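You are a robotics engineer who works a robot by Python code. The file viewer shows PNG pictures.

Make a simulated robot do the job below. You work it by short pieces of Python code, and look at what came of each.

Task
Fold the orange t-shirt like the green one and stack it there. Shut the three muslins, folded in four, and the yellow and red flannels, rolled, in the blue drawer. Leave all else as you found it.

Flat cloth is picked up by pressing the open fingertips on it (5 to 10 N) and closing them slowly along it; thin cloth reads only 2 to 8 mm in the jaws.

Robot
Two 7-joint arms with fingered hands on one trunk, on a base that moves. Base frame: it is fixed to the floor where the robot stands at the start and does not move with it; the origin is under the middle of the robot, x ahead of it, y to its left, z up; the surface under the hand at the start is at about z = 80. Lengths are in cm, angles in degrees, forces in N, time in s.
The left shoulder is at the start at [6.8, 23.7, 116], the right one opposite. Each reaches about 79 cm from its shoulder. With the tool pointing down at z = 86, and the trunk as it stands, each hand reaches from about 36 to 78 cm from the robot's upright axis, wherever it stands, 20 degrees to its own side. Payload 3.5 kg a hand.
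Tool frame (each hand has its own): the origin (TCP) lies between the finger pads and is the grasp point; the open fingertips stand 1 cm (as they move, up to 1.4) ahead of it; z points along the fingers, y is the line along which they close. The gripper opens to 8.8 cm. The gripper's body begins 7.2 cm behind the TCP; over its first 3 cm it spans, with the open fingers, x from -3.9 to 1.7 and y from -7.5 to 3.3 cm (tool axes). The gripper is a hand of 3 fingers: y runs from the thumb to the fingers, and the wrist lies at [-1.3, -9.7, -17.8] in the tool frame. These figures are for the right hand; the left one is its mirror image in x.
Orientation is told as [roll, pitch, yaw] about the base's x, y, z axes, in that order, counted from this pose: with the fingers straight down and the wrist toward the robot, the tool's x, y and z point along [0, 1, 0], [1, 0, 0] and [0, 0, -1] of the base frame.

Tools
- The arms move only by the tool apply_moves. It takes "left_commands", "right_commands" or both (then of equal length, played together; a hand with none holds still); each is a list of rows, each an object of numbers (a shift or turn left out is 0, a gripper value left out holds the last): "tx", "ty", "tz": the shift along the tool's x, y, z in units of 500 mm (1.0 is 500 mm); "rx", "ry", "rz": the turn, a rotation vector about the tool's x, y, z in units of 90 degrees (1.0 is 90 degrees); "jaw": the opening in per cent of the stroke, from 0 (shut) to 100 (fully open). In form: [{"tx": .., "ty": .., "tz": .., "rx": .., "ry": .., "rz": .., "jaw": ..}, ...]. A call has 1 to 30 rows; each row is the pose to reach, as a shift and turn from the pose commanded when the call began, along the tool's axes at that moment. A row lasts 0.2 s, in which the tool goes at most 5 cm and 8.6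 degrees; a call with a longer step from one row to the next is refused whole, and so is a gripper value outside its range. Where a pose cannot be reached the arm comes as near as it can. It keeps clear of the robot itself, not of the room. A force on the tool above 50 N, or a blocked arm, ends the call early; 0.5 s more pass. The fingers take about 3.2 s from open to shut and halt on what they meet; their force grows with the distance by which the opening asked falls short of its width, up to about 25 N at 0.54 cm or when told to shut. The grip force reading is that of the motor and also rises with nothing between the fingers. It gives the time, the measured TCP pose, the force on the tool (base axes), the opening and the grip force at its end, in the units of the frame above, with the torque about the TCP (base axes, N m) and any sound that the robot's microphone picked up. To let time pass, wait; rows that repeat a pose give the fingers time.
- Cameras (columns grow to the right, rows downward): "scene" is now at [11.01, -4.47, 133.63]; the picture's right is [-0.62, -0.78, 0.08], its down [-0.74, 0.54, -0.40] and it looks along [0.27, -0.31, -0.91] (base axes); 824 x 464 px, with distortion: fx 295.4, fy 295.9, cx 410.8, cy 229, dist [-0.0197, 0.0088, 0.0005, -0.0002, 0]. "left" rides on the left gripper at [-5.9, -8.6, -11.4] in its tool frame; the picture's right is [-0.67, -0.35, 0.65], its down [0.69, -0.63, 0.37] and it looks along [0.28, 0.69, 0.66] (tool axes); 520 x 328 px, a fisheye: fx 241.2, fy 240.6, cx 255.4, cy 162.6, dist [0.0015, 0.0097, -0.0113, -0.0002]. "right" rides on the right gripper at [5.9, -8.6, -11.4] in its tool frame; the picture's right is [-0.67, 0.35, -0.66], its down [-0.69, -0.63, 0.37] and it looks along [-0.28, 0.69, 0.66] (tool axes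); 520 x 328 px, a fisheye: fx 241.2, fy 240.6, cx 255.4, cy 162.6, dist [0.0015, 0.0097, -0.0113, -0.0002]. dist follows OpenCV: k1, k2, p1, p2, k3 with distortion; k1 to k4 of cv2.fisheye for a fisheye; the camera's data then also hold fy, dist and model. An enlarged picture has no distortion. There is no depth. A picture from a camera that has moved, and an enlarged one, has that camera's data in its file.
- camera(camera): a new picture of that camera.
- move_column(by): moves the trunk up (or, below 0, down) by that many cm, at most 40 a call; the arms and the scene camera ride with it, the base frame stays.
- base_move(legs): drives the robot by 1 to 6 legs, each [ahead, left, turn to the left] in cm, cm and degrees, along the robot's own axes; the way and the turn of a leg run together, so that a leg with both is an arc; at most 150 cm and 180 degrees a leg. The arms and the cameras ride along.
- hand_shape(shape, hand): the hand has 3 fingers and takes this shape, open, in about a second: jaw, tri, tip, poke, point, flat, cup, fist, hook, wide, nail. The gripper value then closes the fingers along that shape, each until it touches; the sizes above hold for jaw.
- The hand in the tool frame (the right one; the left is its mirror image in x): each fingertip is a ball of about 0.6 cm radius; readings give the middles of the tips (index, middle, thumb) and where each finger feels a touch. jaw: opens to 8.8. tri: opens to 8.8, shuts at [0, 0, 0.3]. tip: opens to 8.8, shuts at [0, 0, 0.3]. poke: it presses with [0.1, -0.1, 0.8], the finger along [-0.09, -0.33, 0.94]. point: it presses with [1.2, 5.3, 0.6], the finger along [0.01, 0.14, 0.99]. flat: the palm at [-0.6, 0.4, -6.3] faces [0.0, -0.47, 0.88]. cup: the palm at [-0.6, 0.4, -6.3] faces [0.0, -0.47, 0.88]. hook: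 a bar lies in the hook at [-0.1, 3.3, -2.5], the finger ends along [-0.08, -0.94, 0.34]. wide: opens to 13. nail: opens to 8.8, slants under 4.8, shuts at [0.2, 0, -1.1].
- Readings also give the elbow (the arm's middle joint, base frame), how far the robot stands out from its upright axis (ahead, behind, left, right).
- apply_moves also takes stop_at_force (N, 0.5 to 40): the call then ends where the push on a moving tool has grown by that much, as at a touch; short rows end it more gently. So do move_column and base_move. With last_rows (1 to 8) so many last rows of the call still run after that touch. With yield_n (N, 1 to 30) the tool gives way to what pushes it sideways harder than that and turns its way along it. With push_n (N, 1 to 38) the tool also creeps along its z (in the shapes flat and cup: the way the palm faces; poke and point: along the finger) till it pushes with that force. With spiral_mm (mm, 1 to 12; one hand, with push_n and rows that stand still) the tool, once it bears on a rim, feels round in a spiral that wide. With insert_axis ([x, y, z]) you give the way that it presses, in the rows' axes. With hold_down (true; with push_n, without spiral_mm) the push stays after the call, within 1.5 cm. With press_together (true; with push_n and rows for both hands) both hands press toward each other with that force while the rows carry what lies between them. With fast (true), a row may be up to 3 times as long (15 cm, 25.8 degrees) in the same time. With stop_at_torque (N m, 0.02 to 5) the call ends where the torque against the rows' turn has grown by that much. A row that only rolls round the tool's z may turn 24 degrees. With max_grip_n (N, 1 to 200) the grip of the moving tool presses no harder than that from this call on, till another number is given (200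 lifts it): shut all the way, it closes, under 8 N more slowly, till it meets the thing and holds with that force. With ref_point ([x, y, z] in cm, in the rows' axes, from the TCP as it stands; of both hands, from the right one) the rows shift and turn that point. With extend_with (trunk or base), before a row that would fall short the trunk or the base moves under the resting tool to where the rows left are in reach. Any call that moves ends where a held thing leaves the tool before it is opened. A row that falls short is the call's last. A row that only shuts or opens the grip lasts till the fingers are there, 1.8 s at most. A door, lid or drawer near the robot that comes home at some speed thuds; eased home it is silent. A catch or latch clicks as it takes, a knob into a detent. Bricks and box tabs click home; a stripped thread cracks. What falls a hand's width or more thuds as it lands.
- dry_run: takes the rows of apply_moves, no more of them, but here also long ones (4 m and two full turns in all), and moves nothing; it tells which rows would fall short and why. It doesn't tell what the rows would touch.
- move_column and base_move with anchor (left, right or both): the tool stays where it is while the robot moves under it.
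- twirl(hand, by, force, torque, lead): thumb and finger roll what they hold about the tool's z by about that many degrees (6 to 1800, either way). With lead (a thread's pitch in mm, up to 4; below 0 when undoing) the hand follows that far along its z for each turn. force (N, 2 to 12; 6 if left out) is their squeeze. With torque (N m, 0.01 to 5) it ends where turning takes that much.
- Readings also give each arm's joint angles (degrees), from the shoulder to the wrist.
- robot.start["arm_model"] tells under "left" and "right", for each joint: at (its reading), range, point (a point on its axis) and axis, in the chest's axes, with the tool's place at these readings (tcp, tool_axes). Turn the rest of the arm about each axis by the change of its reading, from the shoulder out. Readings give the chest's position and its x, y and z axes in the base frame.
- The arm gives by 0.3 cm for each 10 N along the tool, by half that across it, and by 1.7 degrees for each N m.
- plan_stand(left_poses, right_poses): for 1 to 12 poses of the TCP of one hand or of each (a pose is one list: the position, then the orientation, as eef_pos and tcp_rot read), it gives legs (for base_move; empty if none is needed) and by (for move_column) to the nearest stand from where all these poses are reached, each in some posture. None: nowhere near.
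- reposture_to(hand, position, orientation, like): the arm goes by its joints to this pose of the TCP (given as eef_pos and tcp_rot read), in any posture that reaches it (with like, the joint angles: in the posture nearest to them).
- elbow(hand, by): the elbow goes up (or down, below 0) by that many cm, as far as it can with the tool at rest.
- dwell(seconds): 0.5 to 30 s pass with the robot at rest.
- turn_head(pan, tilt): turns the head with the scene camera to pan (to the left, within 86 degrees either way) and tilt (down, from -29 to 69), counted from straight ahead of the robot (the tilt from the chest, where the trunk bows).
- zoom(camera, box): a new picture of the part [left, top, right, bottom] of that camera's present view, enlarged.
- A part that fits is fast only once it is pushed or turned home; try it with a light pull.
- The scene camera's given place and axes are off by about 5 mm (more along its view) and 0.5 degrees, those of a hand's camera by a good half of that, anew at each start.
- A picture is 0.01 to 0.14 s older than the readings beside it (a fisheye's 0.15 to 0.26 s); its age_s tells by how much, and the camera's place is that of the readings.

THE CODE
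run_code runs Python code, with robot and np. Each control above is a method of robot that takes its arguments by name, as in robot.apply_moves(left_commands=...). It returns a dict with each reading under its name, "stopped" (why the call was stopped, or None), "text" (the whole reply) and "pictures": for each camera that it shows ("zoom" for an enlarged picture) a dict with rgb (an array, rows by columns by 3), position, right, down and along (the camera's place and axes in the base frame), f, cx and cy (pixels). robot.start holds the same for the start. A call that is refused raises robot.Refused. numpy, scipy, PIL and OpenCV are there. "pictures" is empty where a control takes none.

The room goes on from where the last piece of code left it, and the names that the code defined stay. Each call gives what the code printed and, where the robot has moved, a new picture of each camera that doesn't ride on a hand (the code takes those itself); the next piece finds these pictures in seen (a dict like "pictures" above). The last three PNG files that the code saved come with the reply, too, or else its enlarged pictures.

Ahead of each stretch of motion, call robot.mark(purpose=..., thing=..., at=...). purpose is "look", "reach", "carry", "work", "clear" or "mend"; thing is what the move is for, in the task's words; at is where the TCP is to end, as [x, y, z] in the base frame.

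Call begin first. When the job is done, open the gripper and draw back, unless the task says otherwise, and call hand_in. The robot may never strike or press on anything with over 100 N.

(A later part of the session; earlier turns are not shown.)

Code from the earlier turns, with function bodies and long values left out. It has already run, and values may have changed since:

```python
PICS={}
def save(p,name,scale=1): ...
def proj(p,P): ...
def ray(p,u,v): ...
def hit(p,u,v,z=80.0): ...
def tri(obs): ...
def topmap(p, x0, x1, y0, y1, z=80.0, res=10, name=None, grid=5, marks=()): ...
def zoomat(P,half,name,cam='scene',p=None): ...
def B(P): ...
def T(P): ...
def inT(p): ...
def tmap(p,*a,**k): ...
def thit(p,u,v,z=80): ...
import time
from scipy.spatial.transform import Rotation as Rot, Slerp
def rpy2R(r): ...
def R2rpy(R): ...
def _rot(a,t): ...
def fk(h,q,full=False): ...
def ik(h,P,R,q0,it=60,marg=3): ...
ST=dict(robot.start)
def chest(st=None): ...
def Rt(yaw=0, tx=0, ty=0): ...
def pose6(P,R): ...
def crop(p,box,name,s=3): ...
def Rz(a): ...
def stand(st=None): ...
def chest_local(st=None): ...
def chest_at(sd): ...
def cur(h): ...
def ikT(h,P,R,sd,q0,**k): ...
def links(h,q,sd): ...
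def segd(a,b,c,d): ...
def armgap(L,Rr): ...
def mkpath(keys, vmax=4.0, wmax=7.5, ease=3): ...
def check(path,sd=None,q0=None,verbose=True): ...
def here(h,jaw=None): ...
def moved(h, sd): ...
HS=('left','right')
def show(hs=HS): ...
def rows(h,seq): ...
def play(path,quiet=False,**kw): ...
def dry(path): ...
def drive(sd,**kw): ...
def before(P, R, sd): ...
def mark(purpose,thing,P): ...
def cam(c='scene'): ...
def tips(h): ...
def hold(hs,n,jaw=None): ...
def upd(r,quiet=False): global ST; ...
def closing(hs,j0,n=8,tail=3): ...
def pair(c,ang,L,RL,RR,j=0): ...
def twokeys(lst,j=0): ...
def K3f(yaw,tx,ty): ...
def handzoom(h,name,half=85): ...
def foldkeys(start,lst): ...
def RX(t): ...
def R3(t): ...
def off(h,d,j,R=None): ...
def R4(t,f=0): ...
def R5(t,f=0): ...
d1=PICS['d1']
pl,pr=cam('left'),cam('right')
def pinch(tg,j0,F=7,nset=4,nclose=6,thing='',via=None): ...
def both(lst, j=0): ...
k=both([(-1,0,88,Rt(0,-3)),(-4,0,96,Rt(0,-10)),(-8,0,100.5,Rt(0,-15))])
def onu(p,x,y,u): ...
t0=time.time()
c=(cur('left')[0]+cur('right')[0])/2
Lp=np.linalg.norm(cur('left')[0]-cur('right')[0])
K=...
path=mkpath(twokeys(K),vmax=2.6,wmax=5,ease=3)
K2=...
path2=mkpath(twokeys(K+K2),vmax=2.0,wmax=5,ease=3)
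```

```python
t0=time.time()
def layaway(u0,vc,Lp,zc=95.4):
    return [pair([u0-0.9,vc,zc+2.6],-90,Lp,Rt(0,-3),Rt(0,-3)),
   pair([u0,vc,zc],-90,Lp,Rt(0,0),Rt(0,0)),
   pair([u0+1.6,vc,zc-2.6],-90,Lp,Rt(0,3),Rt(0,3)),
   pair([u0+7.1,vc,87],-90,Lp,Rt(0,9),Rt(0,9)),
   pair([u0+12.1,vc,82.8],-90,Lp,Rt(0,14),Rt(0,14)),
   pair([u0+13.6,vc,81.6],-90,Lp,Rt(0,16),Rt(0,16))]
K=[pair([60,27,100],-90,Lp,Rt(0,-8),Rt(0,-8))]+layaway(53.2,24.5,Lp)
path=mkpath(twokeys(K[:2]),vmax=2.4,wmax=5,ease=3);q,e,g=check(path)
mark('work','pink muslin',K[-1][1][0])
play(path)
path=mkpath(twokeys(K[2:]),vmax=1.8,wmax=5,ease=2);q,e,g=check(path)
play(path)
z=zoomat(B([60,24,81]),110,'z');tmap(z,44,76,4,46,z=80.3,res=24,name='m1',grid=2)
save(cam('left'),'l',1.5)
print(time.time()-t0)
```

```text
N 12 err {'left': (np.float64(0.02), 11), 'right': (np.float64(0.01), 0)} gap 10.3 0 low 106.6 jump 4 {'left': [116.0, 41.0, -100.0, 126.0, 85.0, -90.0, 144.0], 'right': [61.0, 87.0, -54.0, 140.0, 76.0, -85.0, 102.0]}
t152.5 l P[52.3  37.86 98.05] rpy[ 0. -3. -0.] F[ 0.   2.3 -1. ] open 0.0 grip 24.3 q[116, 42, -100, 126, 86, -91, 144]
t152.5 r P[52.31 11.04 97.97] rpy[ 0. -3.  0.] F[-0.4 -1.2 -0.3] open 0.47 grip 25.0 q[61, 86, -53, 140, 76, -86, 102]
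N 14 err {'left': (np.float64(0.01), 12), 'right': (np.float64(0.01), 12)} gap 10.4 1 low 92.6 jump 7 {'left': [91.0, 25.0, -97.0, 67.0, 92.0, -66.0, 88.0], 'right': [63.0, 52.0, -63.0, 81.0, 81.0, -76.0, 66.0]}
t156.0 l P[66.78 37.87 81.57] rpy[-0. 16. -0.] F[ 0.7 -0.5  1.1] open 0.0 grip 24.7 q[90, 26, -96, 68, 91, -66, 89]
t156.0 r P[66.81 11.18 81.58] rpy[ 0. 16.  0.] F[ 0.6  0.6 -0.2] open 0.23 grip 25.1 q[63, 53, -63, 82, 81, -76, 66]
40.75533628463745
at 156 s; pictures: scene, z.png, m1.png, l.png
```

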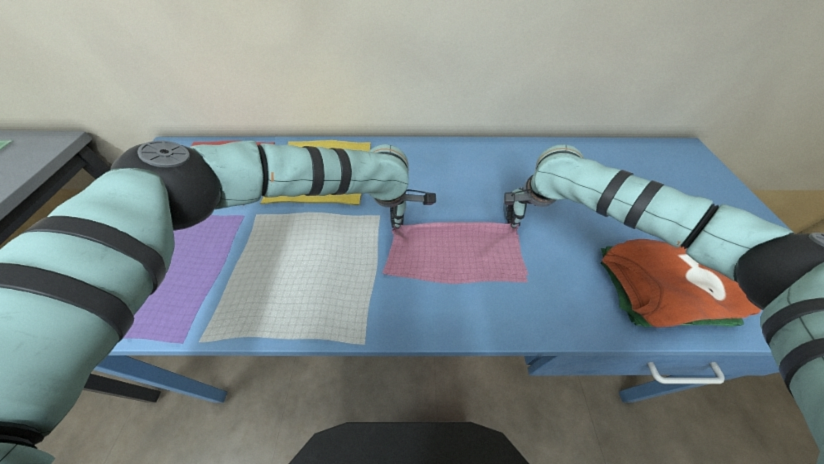

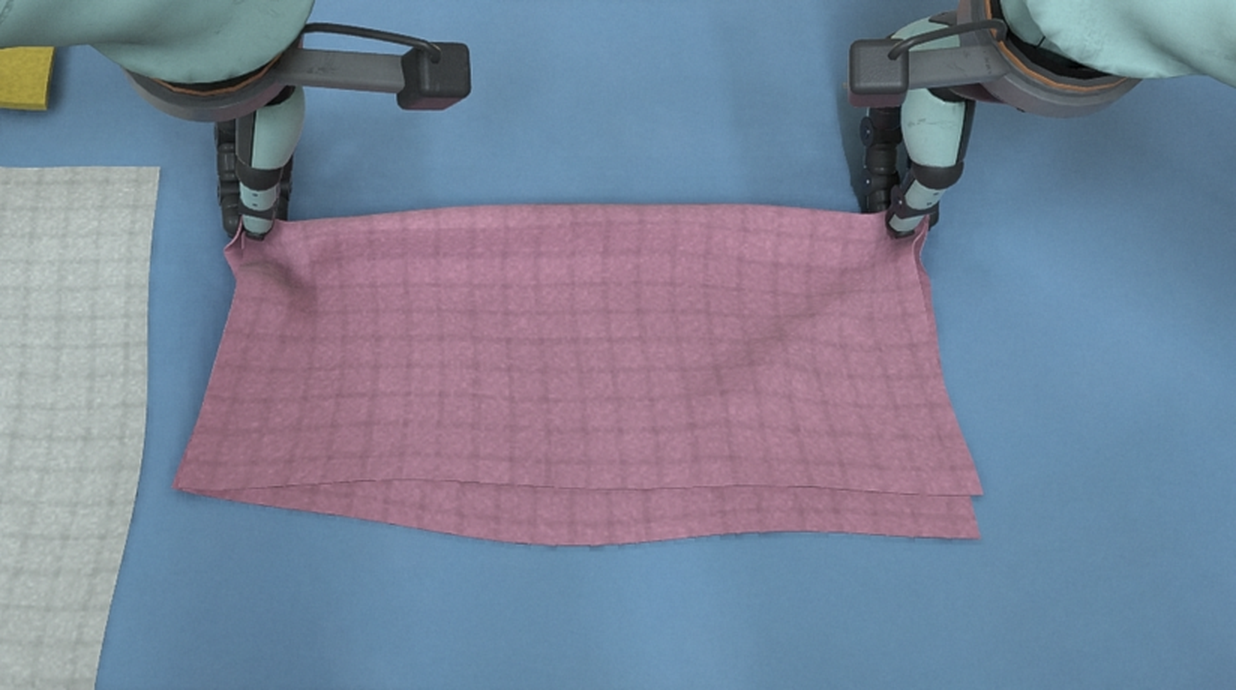

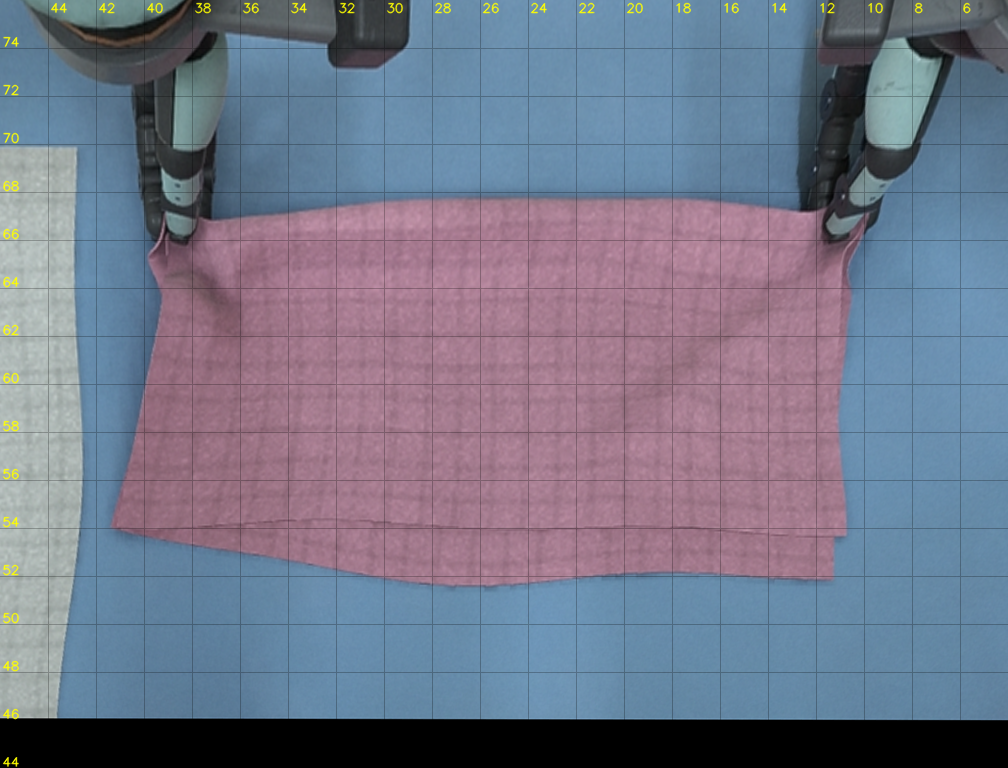

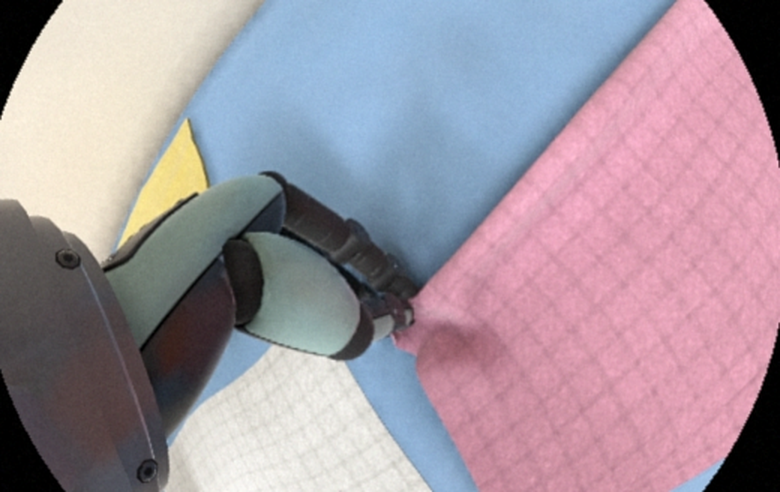

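```python
t0=time.time()
st={h:here(h,0) for h in HS}
path={h:[off(h,[0,0,-0.1],2.2),off(h,[0.4,0,1.5],2.4),off(h,[0.6,0,4],2.6)] for h in HS}
mark('clear','pink muslin',path['right'][-1][0])
play(path)
RH=Rt(0,-38,0);HB=np.array([35.5,-19.0,70.7])
for ty in (0,15,-15):
    RH=Rt(0,-38,ty)
    keys={'left':[here('left',2.6),([67,35,89],Rt(-20,8),2.8),([66,29,89],Rt(-60,3,4),3),([65.5,26,88],Rt(-85,0,6),3)],
      'right':[here('right',2.6),([52,3,93],Rt(0,-12),2.6),([31,-14,86],Rt(0,-34,ty),2.6),(HB-RH[:,2]*6,RH,2.6)]}
    path=mkpath(keys,vmax=4.2,ease=2);print(ty,np.round(RH[:,2],2));q,e,g=check(path)
    check({'right':[(HB+[-d,0,0],RH,0) for d in range(0,36,2)]},q0=q)
print(time.time()-t0)
```

```text
t157.1 l P[67.43 37.84 85.53] rpy[-0. 16. -0.] F[ 1.7  0.1 -0.2] open 2.42 grip 0.1 q[94, 28, -94, 70, 95, -70, 88]
t157.1 r P[67.47 11.15 85.63] rpy[ 0. 16.  0.] F[ 1.8 -1.1  0.1] open 2.33 grip 0.2 q[66, 55, -62, 84, 86, -80, 67]
0 [ 0.62  0.   -0.79]
N 17 err {'left': (np.float64(0.02), 11), 'right': (np.float64(7.44), 14)} gap 11.1 0 low 77.7 jump 134 {'left': [85.0, 18.0, -74.0, 59.0, 112.0, -56.0, -23.0], 'right': [-47.0, 73.0, -14.0, 103.0, -80.0, -50.0, 169.0]}
N 18 err {'right': (np.float64(13.38), 17)} gap 36.4 17 low 73.3 jump 15 {'right': [-61.0, 65.0, -31.0, 90.0, -82.0, -78.0, 169.0]}
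15 [ 0.62  0.2  -0.76]
N 17 err {'left': (np.float64(0.02), 11), 'right': (np.float64(12.99), 16)} gap 11.1 0 low 85.7 jump 101 {'left': [85.0, 18.0, -74.0, 59.0, 112.0, -56.0, -23.0], 'right': [69.0, 111.0, -144.0, 118.0, -52.0, -52.0, 169.0]}
N 18 err {'right': (np.float64(15.75), 17)} gap 36.4 14 low 75.0 jump 133 {'right': [-63.0, 67.0, -31.0, 98.0, -77.0, -69.0, 169.0]}
-15 [ 0.62 -0.2  -0.76]
N 17 err {'left': (np.float64(0.02), 11), 'right': (np.float64(2.77), 13)} gap 11.2 0 low 75.1 jump 132 {'left': [85.0, 18.0, -74.0, 59.0, 112.0, -56.0, -23.0], 'right': [-43.0, 71.0, -19.0, 99.0, -90.0, -56.0, 169.0]}
N 18 err {'right': (np.float64(9.04), 17)} gap 36.4 16 low 70.7 jump 15 {'right': [-63.0, 56.0, -25.0, 82.0, -97.0, -78.0, 169.0]}
4.875233888626099
at 157 s; pictures: scene
```

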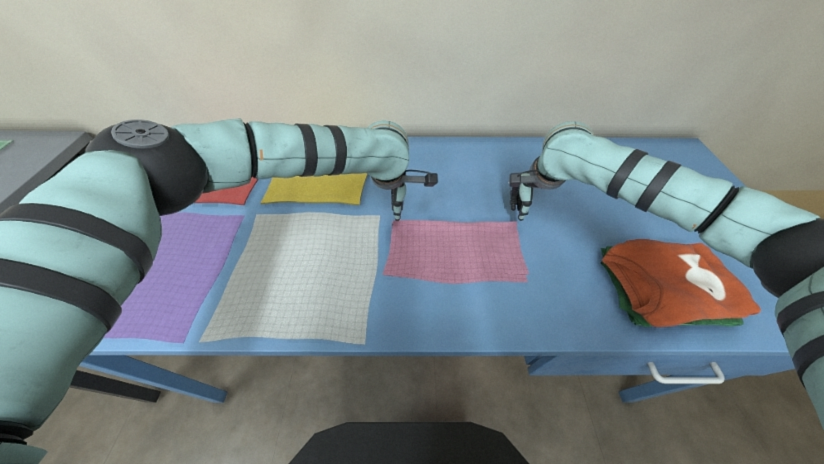

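```python
RH=Rt(0,-38,0)
for SD in ([-20,8,0],[-22,4,0],[-20,14,0]):
    SD=np.array(SD,float)
    PR,RR=before([30,-19,86],Rt(0,-34),SD)
    keys={'left':[here('left',2.6),([66,42,91],Rt(-15,6),2.8),([60,46,93],Rt(-40,0),3)],
      'right':[here('right',2.6),([65,10,88.5],Rt(0,-10),2.6),(PR+[0,0,3],RR,2.6)]}
    path=mkpath(keys,vmax=4.2,ease=2);q,e,g=check(path)
    q,e,g=check({'right':[(HB+np.array([-5,0,15])*(1-s),RH,0) for s in np.linspace(0,1,8)]},SD,q0=q)
    check({'right':[(HB+[-d,0,0],RH,0) for d in range(0,36,2)]},SD,q0=q)
```

```text
N 8 err {'left': (np.float64(0.02), 6), 'right': (np.float64(0.01), 4)} gap 11.3 0 low 91.3 jump 14 {'left': [92.0, 62.0, -91.0, 112.0, 77.0, -47.0, 56.0], 'right': [30.0, 72.0, -51.0, 127.0, 3.0, -68.0, 111.0]}
N 8 err {'right': (np.float64(0.01), 7)} gap 29.9 0 low 72.1 jump 14 {'right': [29.0, 46.0, -60.0, 82.0, -41.0, -49.0, 132.0]}
N 18 err {'right': (np.float64(0.01), 0)} gap 32.9 0 low 72.1 jump 4 {'right': [-15.0, 58.0, -65.0, 114.0, -66.0, -80.0, 148.0]}
N 8 err {'left': (np.float64(0.02), 6), 'right': (np.float64(0.01), 3)} gap 11.5 0 low 91.3 jump 13 {'left': [92.0, 62.0, -91.0, 112.0, 77.0, -47.0, 56.0], 'right': [36.0, 64.0, -54.0, 124.0, 7.0, -74.0, 109.0]}
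N 8 err {'right': (np.float64(0.01), 7)} gap 25.5 0 low 72.1 jump 14 {'right': [34.0, 41.0, -64.0, 78.0, -36.0, -52.0, 130.0]}
N 18 err {'right': (np.float64(0.01), 0)} gap 29.2 0 low 72.1 jump 4 {'right': [-8.0, 54.0, -71.0, 115.0, -59.0, -84.0, 142.0]}
N 8 err {'left': (np.float64(0.02), 6), 'right': (np.float64(0.01), 4)} gap 11.2 0 low 91.3 jump 15 {'left': [92.0, 62.0, -91.0, 112.0, 77.0, -47.0, 56.0], 'right': [24.0, 80.0, -46.0, 123.0, -4.0, -55.0, 114.0]}
N 8 err {'right': (np.float64(0.02), 0)} gap 35.4 0 low 72.1 jump 14 {'right': [24.0, 49.0, -51.0, 79.0, -52.0, -38.0, 136.0]}
N 18 err {'right': (np.float64(0.0), 0)} gap 36.5 0 low 72.1 jump 4 {'right': [-24.0, 62.0, -53.0, 111.0, -74.0, -71.0, 156.0]}
at 157 s; pictures: none, as the robot has not moved
```

```python
t0=time.time()
SD=np.array([-22,6,0.])
PR,RR=before([30,-19,86],Rt(0,-34),SD)
keys={'left':[here('left',2.6),([66.5,39,90],Rt(-25,6),2.8),([63,38,92],Rt(-55,0,3),3)],
  'right':[here('right',2.6),([65,10.5,88.5],Rt(0,-10),2.6),(PR+[0,0,3],RR,2.6)]}
path=mkpath(keys,vmax=4.2,ease=2);q,e,g=check(path)
mark('reach','blue drawer',[30,-19,89])
play(path)
drive(SD)
path=mkpath({'right':[here('right',2.6),([29.5,-19.5,81],RH,2.6),(HB+[0,-.5,0]-RH[:,2]*5,RH,2.6)]},vmax=3.5,ease=2);check(path)
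play(path)
pr2=cam('right');save(pr2,'r',1.5)
z=zoomat(B([35,-19,72]),90,'z')
print(time.time()-t0)
```

```text
N 9 err {'left': (np.float64(0.02), 7), 'right': (np.float64(0.01), 2)} gap 11.2 0 low 91.3 jump 11 {'left': [91.0, 47.0, -87.0, 96.0, 87.0, -46.0, 33.0], 'right': [35.0, 67.0, -53.0, 124.0, 5.0, -70.0, 109.0]}
t159.4 l P[63.01 37.99 92.01] rpy[  3.   0. -55.] F[ 1.2  1.5 -1.8] open 3.05 grip 0.0 q[91, 47, -87, 97, 87, -46, 33]
t159.4 r P[61.43 10.82 88.98] rpy[  0. -34.   0.] F[ 0.7 -0.3 -0.5] open 2.52 grip 0.0 q[35, 67, -53, 124, 6, -71, 109]
stand [-22.37   6.66  -0.8 ] [58.0, 26.0, 42.0, 56.0]
N 6 err {'right': (np.float64(0.01), 4)} gap 21.9 0 low 76.0 jump 10 {'right': [30.0, 50.0, -60.0, 92.0, -31.0, -53.0, 125.0]}
t164.1 r P[ 32.46 -19.44  74.57] rpy[ -0. -38.   0.] F[ 0.1 -1.5 -0.1] open 2.52 grip 0.0 q[30, 50, -60, 93, -30, -54, 125]
8.31763482093811
at 164 s; pictures: scene, r.png, z.png
```

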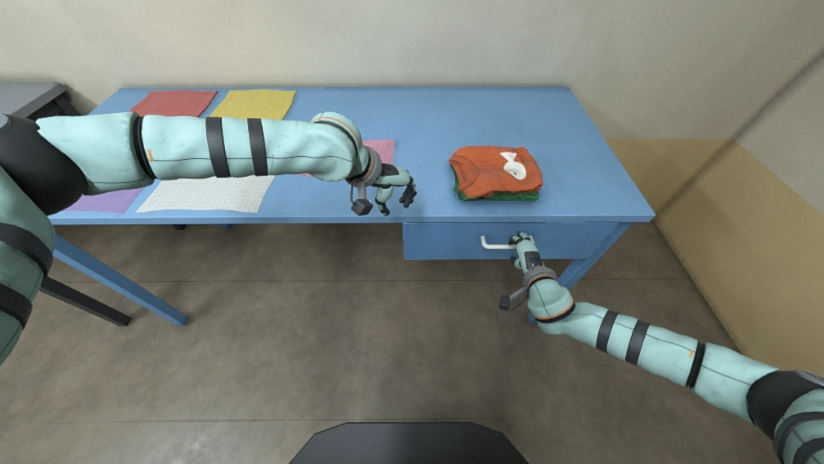

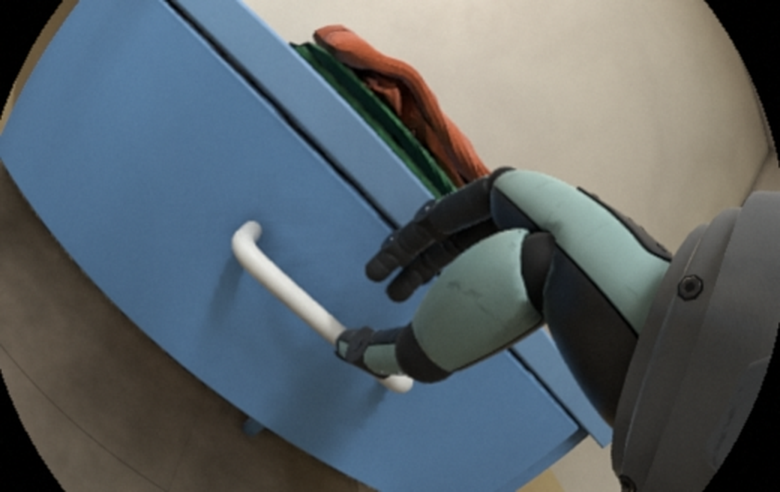

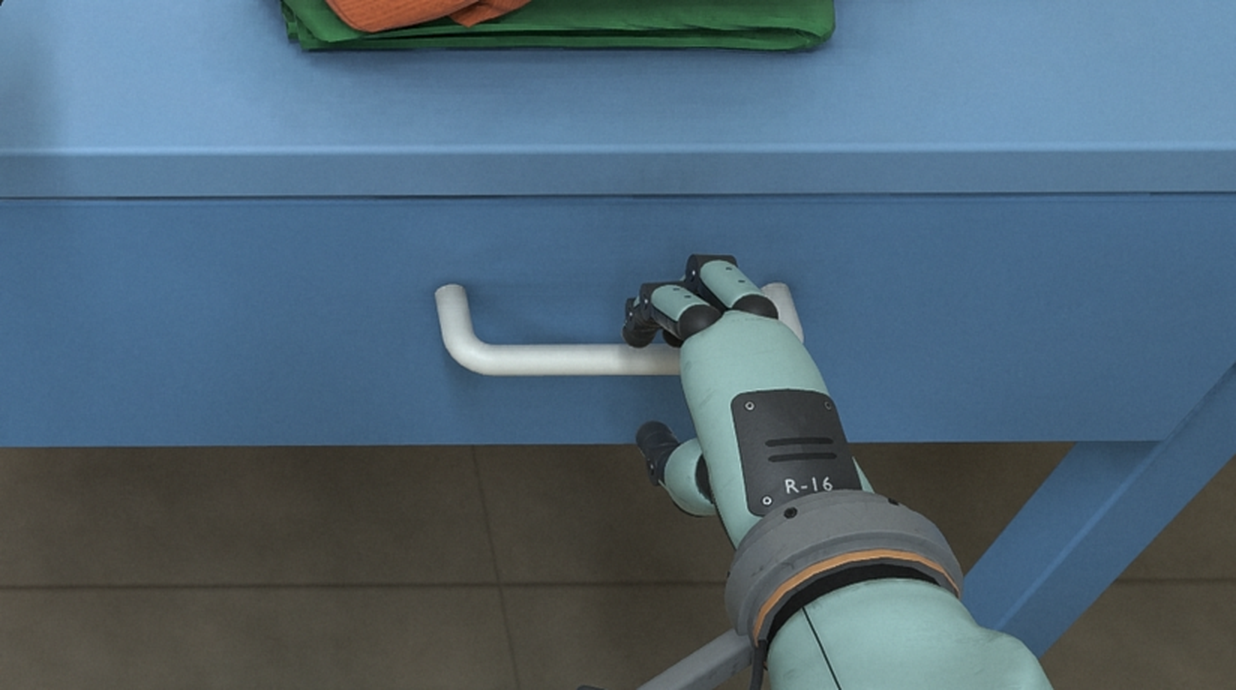

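```python
def lineuz(obs):
    A=[];b=[]
    for p,x,y in obs:
        q=inT(p);d=ray(q,x/1.5,y/1.5);n=np.array([d[2],-d[0]]);n/=np.linalg.norm(n);A.append(n);b.append(n@q['position'][[0,2]])
    A=np.array(A);b=np.array(b);s=np.linalg.lstsq(A,b,rcond=None)[0];return np.round(s,2),np.round(A@s-b,2)
print('bar',lineuz([(pr2,290,292),(z,560,360),(pr,110,250),(d1,700,360)]))
print('bar hand only',lineuz([(pr2,290,292),(pr,110,250)]))
print('post',lineuz([(pr2,253,229),(z,450,292),(d1,571,295)]), T(tri([(pr2,253/1.5,229/1.5),(z,450/1.5,292/1.5)])))
print('front bottom',lineuz([(pr2,130,345),(z,400,445),(d1,500,371)]))
print('front top',lineuz([(pr2,270,105),(z,400,199)]))
print('table edge',lineuz([(pr2,330,100),(z,400,150),(d1,500,219)]))
```

```text
bar (array([58.66, 56.36]), array([  5.73, -11.55,  25.38, -17.88]))
bar hand only (array([86.27, 51.6 ]), array([0., 0.]))
post (array([37.72, 71.97]), array([ 0.04, -0.13,  0.1 ])) [ 37.729686   -13.43473068  71.88758235]
front bottom (array([38.45, 58.93]), array([-0.05,  0.1 , -0.05]))
front top (array([37.97, 77.31]), array([0., 0.]))
table edge (array([38.27, 79.76]), array([-0.  ,  0.01, -0.01]))
at 164 s; pictures: none, as the robot has not moved
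```

```python
print('bar',lineuz([(pr2,290,292),(z,560,360),(d1,700,360)]))
print('bar',lineuz([(pr2,290,292),(z,560,360)]))
print('bar',lineuz([(pr2,290,292),(d1,700,360)]))
P,R=cur('right')
uv=proj(pr2,B(tips('right')))*1.5;print(uv)
print(proj(z,B(tips('right')))*1.5)
```

```text
bar (array([34.53, 72.  ]), array([ 0.06, -0.18,  0.13]))
bar (array([34.18, 72.2 ]), array([-0.,  0.]))
bar (array([34.66, 72.01]), array([0., 0.]))
[[372.40931355 273.7832651 ]
 [393.35309897 295.20720126]
 [345.0086796  348.78429715]]
[[642.49141042 308.44653402]
 [682.69013566 310.3137935 ]
 [656.54048575 416.03481272]]
at 164 s; pictures: none, as the robot has not moved
```

```python
t0=time.time()
s,_=lineuz([(pr2,284,296),(z,560,337)]);print(s,lineuz([(pr2,247,233),(z,450,269)]))
HB=np.array([s[0],-19.5,s[1]])
if abs(s[0]-35)<1.2 and abs(s[1]-71.7)<1.2:
    mark('reach','blue drawer',HB)
    G=HB+RH[:,2]*0.35
    path=mkpath({'right':[here('right',2.6),(HB-RH[:,2]*2.2,RH,2.6),(G,RH,2.6)]},vmax=1.3,ease=1)
    r=play(path,stop_at_force=8)
    handzoom('right','r');zoomat(B([35,-19,72]),70,'z')
print(time.time()-t0)
```

```text
[36.   71.09] (array([39.37, 71.02]), array([0., 0.]))
t167.2 r P[ 36.27 -19.59  70.87] rpy[ -0. -38.   0.] F[-0.8  1.4 -0.1] open 2.52 grip 0.0 q[34, 43, -61, 76, -39, -46, 131]
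4.886632680892944
at 167 s; pictures: scene, r.png, z.png
```

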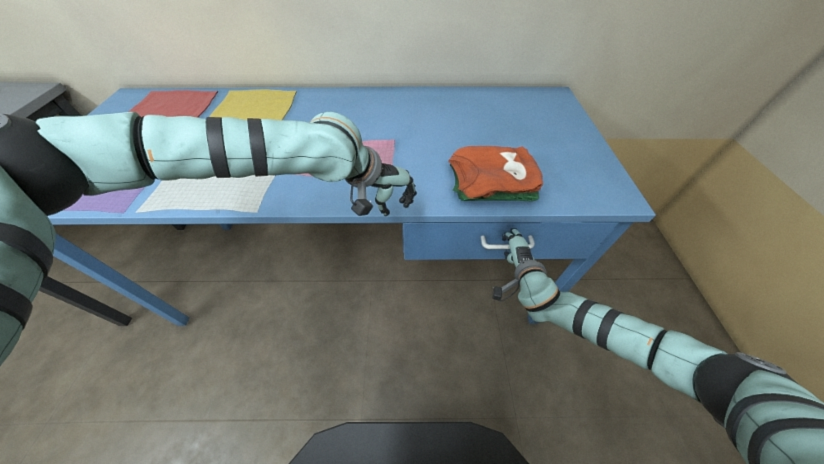

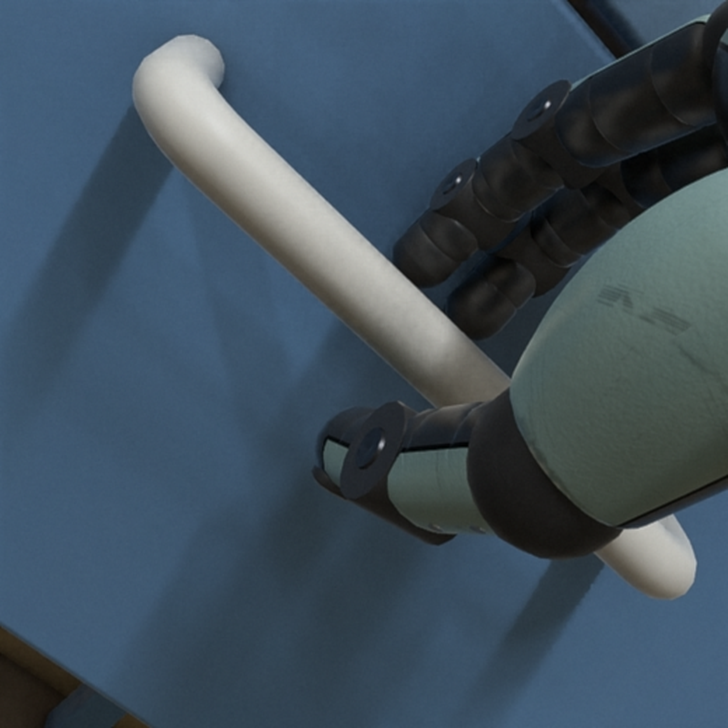

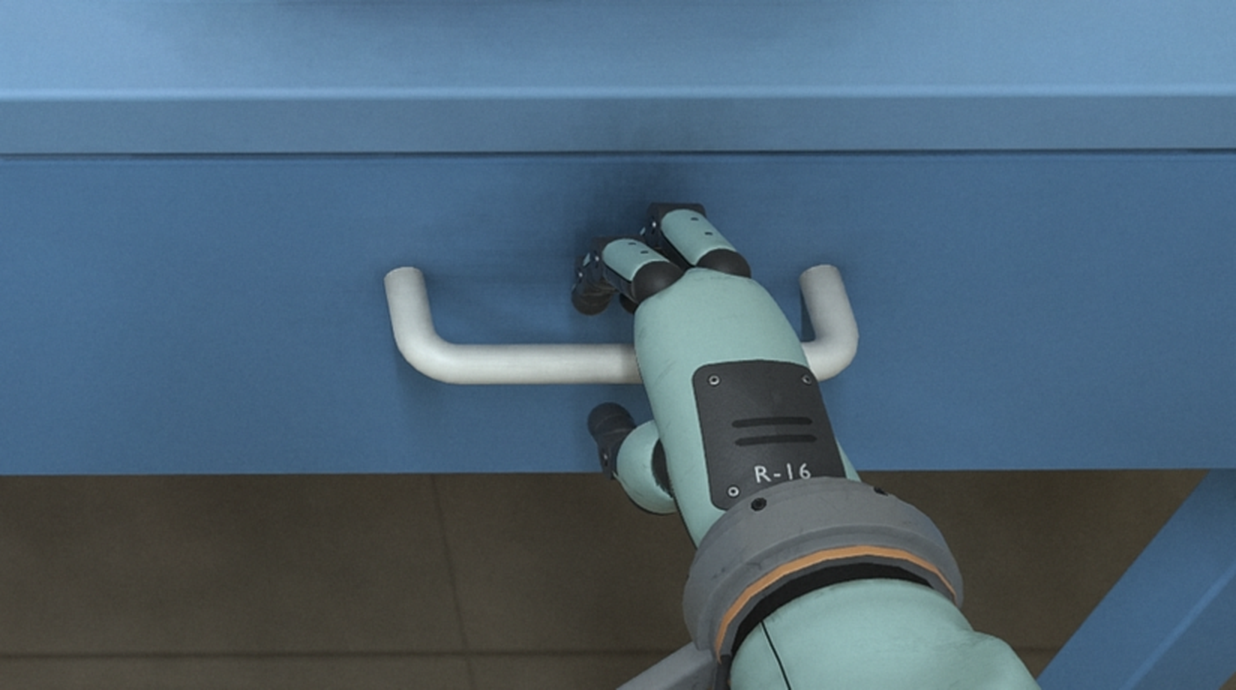

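```python
t0=time.time()
P,R=cur('right')
mark('work','blue drawer',P+[-32,0,0])
play({'right':[(P,R,0)]})
P,R=cur('right');HG=P.copy()
path={'right':[(P+[-d,0,0],R,0) for d in [0.6,1.6]+list(np.arange(3,32.1,1.45))]}
r=play(path,stop_at_force=24,yield_n=8)
zoomat(B([25,-19,66]),170,'z');save(cam('right'),'r',1.5)
print(time.time()-t0)
```

```text
> right_touch: [[0.52, 0.48, -0.21], [-0.86, 0.38, 0.04], [-0.01, -0.54, -0.35]]
t168.9 r P[ 36.41 -19.58  70.55] rpy[ -0. -38.  -0.] F[ 3.1  1.3 -2.3] open 0.35 grip 25.3 q[34, 42, -61, 76, -40, -46, 131]
  > right_touch: [[0.45, 0.58, -0.16], [-0.94, 0.41, 0.07], [0.08, -0.44, -0.3]]
t182.0 r P[  4.61 -19.54  70.53] rpy[  1. -38.   0.] F[ 8.2  5.6 -5.7] open 0.28 grip 24.9 q[-13, 55, -58, 114, -64, -69, 140]
17.012136697769165
at 182 s; pictures: scene, z.png, r.png
```

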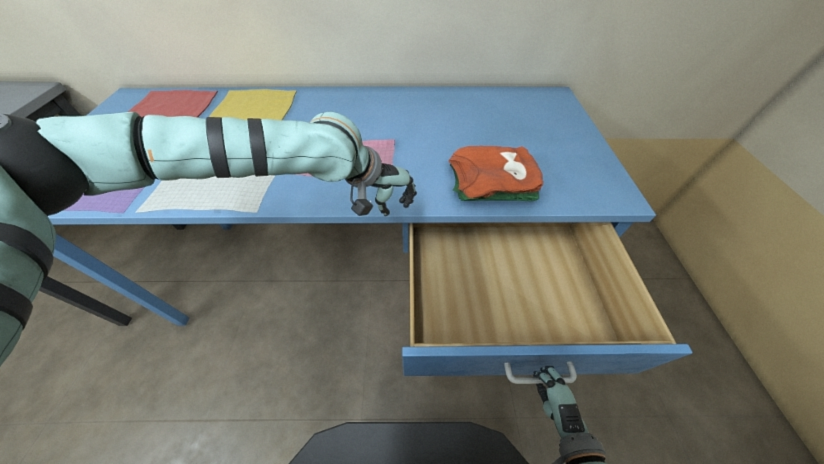

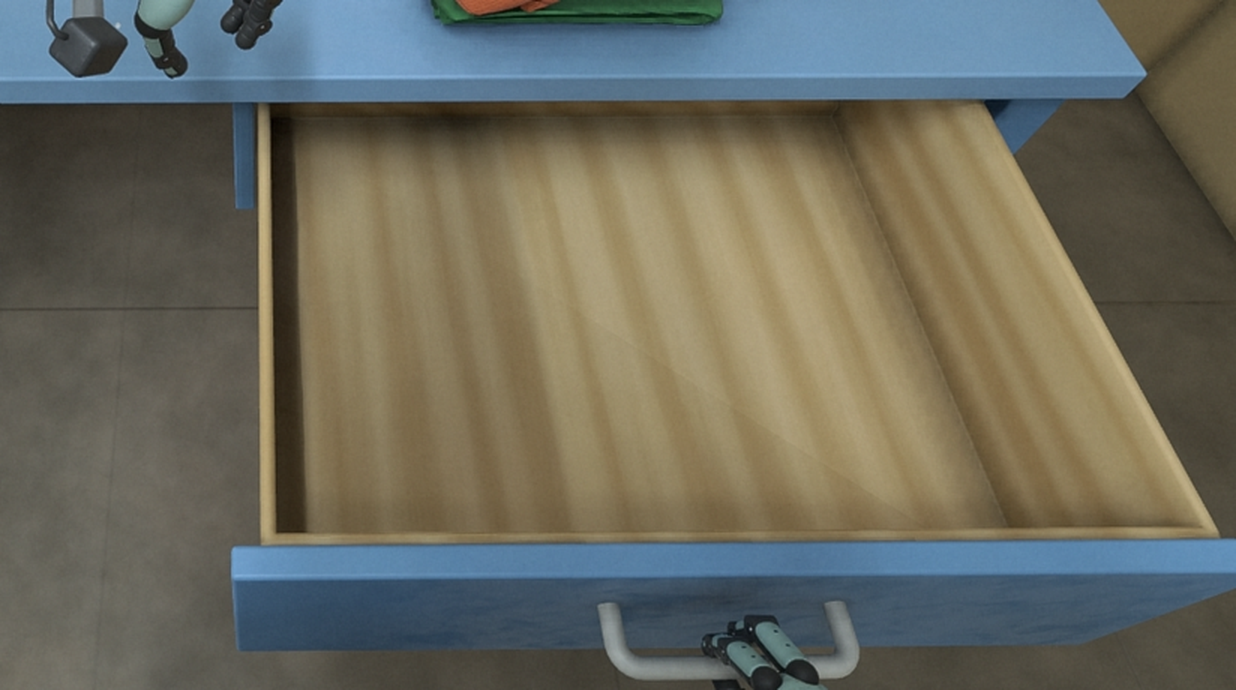

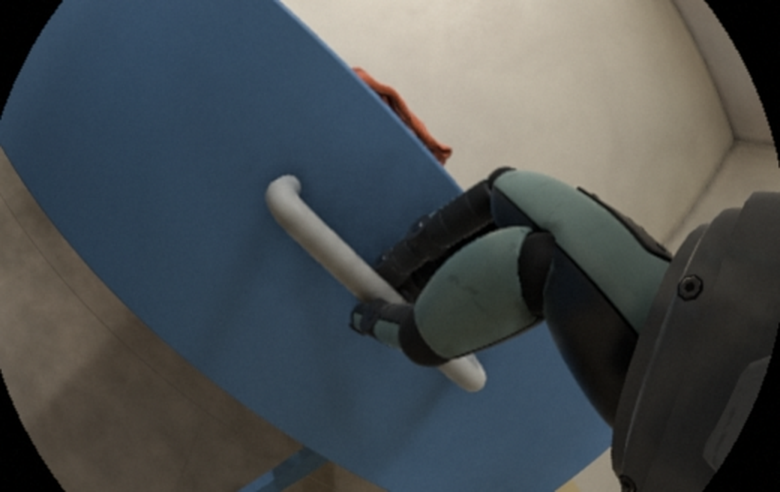

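```python
zd=zoomat(B([25,-19,66]),170,None)
f=lambda x,y,z: np.round(thit(zd,x/1.5,y/1.5,z),1)
for zt in (74,75,76,77): print('top',zt,f(276,532,zt),f(1205,527,zt),f(270,105,zt),f(975,103,zt))
for zf in (59,60,61,62): print('floor',zf,f(306,530,zf),f(1003,525,zf),f(293,118,zf),f(836,115,zf))
print('front panel',f(232,548,77),f(232,578,77))
```

```text
top 74 [ 9.9  5.4 74. ] [  9.7 -47.1  74. ] [40.6  5.3 74. ] [ 40.3 -46.9  74. ]
top 75 [ 9.6  5.4 75. ] [  9.4 -46.2  75. ] [39.8  5.4 75. ] [ 39.5 -46.   75. ]
top 76 [ 9.3  5.5 76. ] [  9.1 -45.4  76. ] [39.   5.4 76. ] [ 38.7 -45.2  76. ]
top 77 [ 9.   5.5 77. ] [  8.8 -44.5  77. ] [38.2  5.4 77. ] [ 37.9 -44.3  77. ]
floor 59 [14.3  3.1 59. ] [ 14.2 -46.   59. ] [50.9  3.  59. ] [ 50.8 -46.6  59. ]
floor 60 [14.   3.1 60. ] [ 13.9 -45.3  60. ] [50.1  3.1 60. ] [ 50.  -45.9  60. ]
floor 61 [13.8  3.2 61. ] [ 13.6 -44.7  61. ] [49.3  3.1 61. ] [ 49.2 -45.2  61. ]
floor 62 [13.5  3.2 62. ] [ 13.4 -44.   62. ] [48.6  3.2 62. ] [ 48.5 -44.5  62. ]
front panel [ 8.2  7.8 77. ] [ 6.7  7.8 77. ]
at 182 s; pictures: 240_zoom.png
```

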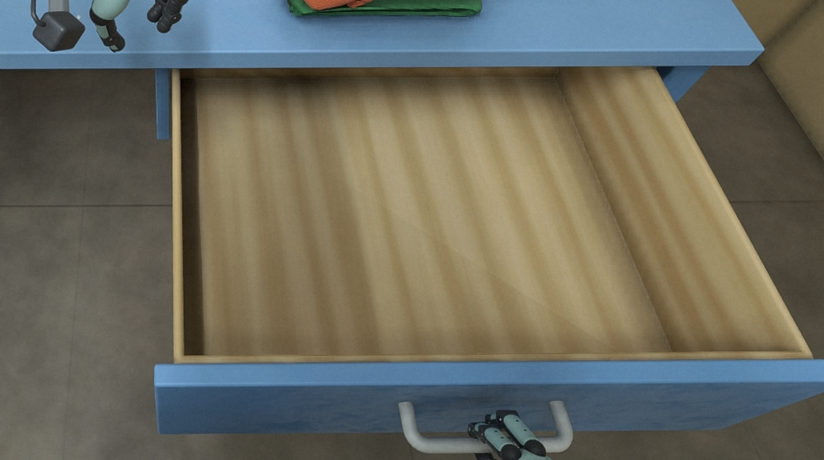

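```python
t0=time.time()
P,R=cur('right')
mark('work','blue drawer',P+[-3.2,0,0])
r=play({'right':[(P+[-d,0,0],R,0) for d in [0.6,1.4,2.2,2.8,3.2]]},stop_at_force=10)
print(time.time()-t0)
```

```text
> right_touch: [[0.49, 0.66, -0.18], [-0.93, 0.4, 0.02], [0.16, -0.33, -0.29]]
t183.7 r P[  1.35 -19.53  70.51] rpy[  1. -38.   0.] F[ 8.7  5.6 -4.4] open 0.28 grip 24.8 q[-17, 55, -59, 114, -68, -72, 143]
1.9262924194335938
at 184 s; pictures: scene
```

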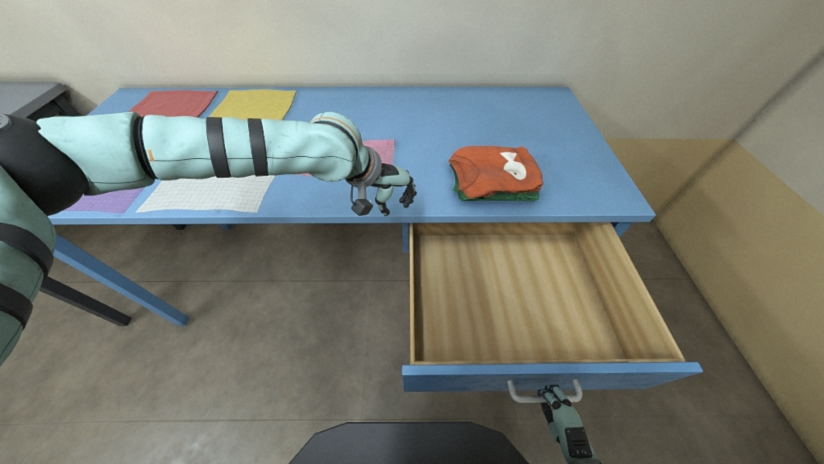

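```python
t0=time.time()
def drive_via(sds,**kw):
    s0=stand();legs=[]
    for sd in sds:
        d=(Rz(-s0[2])@np.array([sd[0]-s0[0],sd[1]-s0[1],0]))[:2];th=np.radians(sd[2]-s0[2])
        if abs(th)>1e-3:
            V=np.array([[np.sin(th),-(1-np.cos(th))],[1-np.cos(th),np.sin(th)]])/th;d=np.linalg.solve(V,d)
        legs.append([float(d[0]),float(d[1]),float(np.degrees(th))]);s0=np.array(sd,float)
    r=upd(robot.base_move(legs=legs,**kw),True);print('stand',np.round(stand(),2),ST['stands out']);return r
P,R=cur('right')
mark('clear','blue drawer',P-R[:,2]*4)
play({'right':[(P,R,2.5),(P-R[:,2]*1.5,R,2.5),(P-R[:,2]*3.8,R,2.5)]})
SD=np.array([9.5,35,0.])
RL4=Rt(-87,0,6);RR4=Rt(88,0,-6)
PL,RL=before([66.6,25.4,87],RL4,SD);PR,RR=before([56,25.4,87],RR4,SD)
L0=here('left',3);Q0=here('right',2.6)
keys={'left':[L0,(L0[0]+[0.5,-2,0],L0[1],3),((L0[0]+PL)/2+[0,0,1],Rt(-72,0,5),3),(PL,RL,3)],
      'right':[Q0,([-1,-21,84],Rt(8,-28),2.8),([11,-16,88],Rt(48,-8,-3),3),(PR,RR,3)]}
path=mkpath(keys,vmax=4,ease=2);q,e,g=check(path);dry(path)
print(time.time()-t0)
```

```text
t187.2 r P[ -1.29 -19.69  73.83] rpy[  0. -38.   0.] F[-0.4  1.2 -2.1] open 2.45 grip 0.0 q[-22, 59, -58, 122, -69, -74, 141]
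N 15 err {'left': (np.float64(0.02), 2), 'right': (np.float64(3.99), 4)} gap 2.9 14 low 77.6 jump 64 {'left': [85.0, 15.0, -74.0, 50.0, 118.0, -57.0, -32.0], 'right': [44.0, 39.0, -33.0, 104.0, 100.0, -89.0, -14.0]}
dry: right hand would fall short: row 3, 4, 5, 6, 7, 8, 9, 10, 11, 12, 13, 14, 15 (row 3: joint 4 at its end (1 is at the shoulder); short by 0.9 cm and 1.0 degrees; another posture of the arm reaches the last pose; with extend_with the robot looks for a place from which the rows are in reach)
left fingertips at the last pose, as now bent (base frame): [[32.7, -11.4, 86.7], [34.1, -11.6, 86.9], [33.8, -7.3, 86.9]]
right fingertips at the last pose, as now bent (base frame): [[23.0, -5.7, 86.7], [24.3, -6.0, 86.9], [22.7, -9.4, 86.8]]
4.56887674331665
at 187 s; pictures: scene
```

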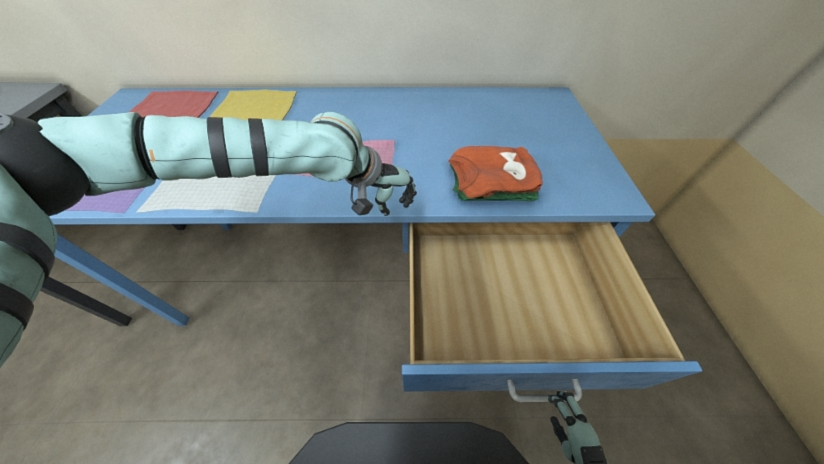

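```python
t0=time.time()
def lerpk(A,Bk,s):
    return (np.asarray(A[0])*(1-s)+np.asarray(Bk[0])*s,Slerp([0,1],Rot.from_matrix([A[1],Bk[1]]))(s).as_matrix(),A[2]*(1-s)+Bk[2]*s)
LE=(PL,RL,3)
keys={'left':[L0]+[lerpk(L0,LE,s) for s in (.2,.45,.75)]+[LE],
      'right':[Q0,([-0.5,-24,80.5],Rt(18,-36),2.7),([8,-24,85],Rt(38,-26),2.8),([18,-13,87],Rt(68,-10,-3),3),(PR,RR,3)]}
path=mkpath(keys,vmax=4,ease=2);q,e,g=check(path)
d=robot.dry_run(**{h+'_commands':rows(h,path[h]) for h in HS})['text'];print(d)
if 'every row' in d:
    mark('reach','pink muslin',[56,25.4,87])
    play(path)
    drive_via([(-19.5,31,0),SD]);show()
    pl,pr=cam('left'),cam('right')
    mk=np.r_[tips('left'),tips('right')]
    tmap(pl,48,74,8,44,z=80.3,res=26,name='m1',grid=2,marks=mk)
    tmap(pr,48,74,8,44,z=80.3,res=26,name='m2',grid=2,marks=mk)
print(time.time()-t0)
```

```text
N 14 err {'left': (np.float64(0.02), 12), 'right': (np.float64(1.25), 11)} gap 2.9 13 low 76.8 jump 52 {'left': [85.0, 15.0, -74.0, 50.0, 118.0, -57.0, -32.0], 'right': [95.0, 58.0, -107.0, 105.0, -70.0, 26.0, 127.0]}
right hand would fall short: row 11, 12, 13 (row 11: joint 3, 7 at its end (1 is at the shoulder); short by 2.4 cm and 5.0 degrees; another posture of the arm reaches the last pose; with extend_with the robot looks for a place from which the rows are in reach)
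left fingertips at the last pose, as now bent (base frame): [[32.7, -11.4, 86.7], [34.1, -11.6, 86.9], [33.8, -7.3, 86.9]]
right fingertips at the last pose, as now bent (base frame): [[23.0, -5.7, 86.7], [24.3, -6.0, 86.9], [22.7, -9.4, 86.8]]
0.422821044921875
at 187 s; pictures: scene
```

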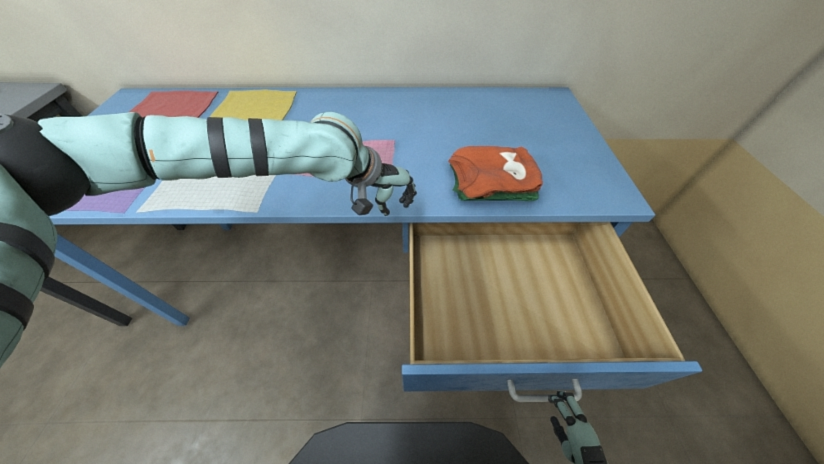

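```python
t0=time.time()
for y1,y2,y3,t2,t3 in [(8,15,50,-22,-4),(10,20,55,-18,0),(5,10,45,-25,-8)]:
    keys={'left':[L0]+[lerpk(L0,LE,s) for s in (.2,.45,.75)]+[LE],
      'right':[Q0,([0,-23.5,80.5],Rt(y1,-36),2.7),([11,-21,84],Rt(y2,t2),2.8),([21,-10,86],Rt(y3,t3,-3),3),(PR,RR,3)]}
    path=mkpath(keys,vmax=4,ease=2);q,e,g=check(path)
    d=robot.dry_run(**{h+'_commands':rows(h,path[h]) for h in HS})['text'];print(d.splitlines()[0])
    if 'every row' in d and e<.3 and q['right'][5]<0: break
else: d=''
if 'every row' in d:
    mark('reach','pink muslin',[56,25.4,87])
    play(path)
    drive_via([(-19.5,31,0),SD]);show()
    pl,pr=cam('left'),cam('right')
    mk=np.r_[tips('left'),tips('right')]
    tmap(pl,48,74,8,44,z=80.3,res=26,name='m1',grid=2,marks=mk)
    tmap(pr,48,74,8,44,z=80.3,res=26,name='m2',grid=2,marks=mk)
print(time.time()-t0)
```

```text
N 17 err {'left': (np.float64(0.02), 2), 'right': (np.float64(0.03), 4)} gap 2.9 16 low 76.9 jump 36 {'left': [85.0, 14.0, -74.0, 50.0, 118.0, -57.0, -32.0], 'right': [70.0, 58.0, -73.0, 105.0, 107.0, -50.0, -23.0]}
every row is in reach
t191.1 l P[34.54 -3.73 87.03] rpy[  6.   0. -88.] F[ 3.2  2.9 -1.7] open 3.05 grip 0.2 q[85, 16, -74, 53, 116, -57, -30]
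t191.1 r P[23.95 -3.74 87.11] rpy[-6. -0. 87.] F[ 0.4 -0.4 -0.8] open 2.92 grip 0.1 q[79, 60, -86, 106, 110, -41, -26]
stand [ 9.46 35.24  0.3 ] [62.0, 25.0, 30.0, 50.0]
t195.1 l P[66.48 25.85 86.91] rpy[  6.   0. -87.] F[0.7 1.1 0.9] open 3.05 grip 0.1 q[85, 16, -74, 52, 116, -57, -30]
t195.1 r P[55.89 25.76 87.07] rpy[-6. -0. 88.] F[-0.4 -0.3 -0.3] open 2.92 grip 0.0 q[79, 60, -86, 106, 110, -41, -26]
9.707523584365845
at 195 s; pictures: scene, m1.png, m2.png
```

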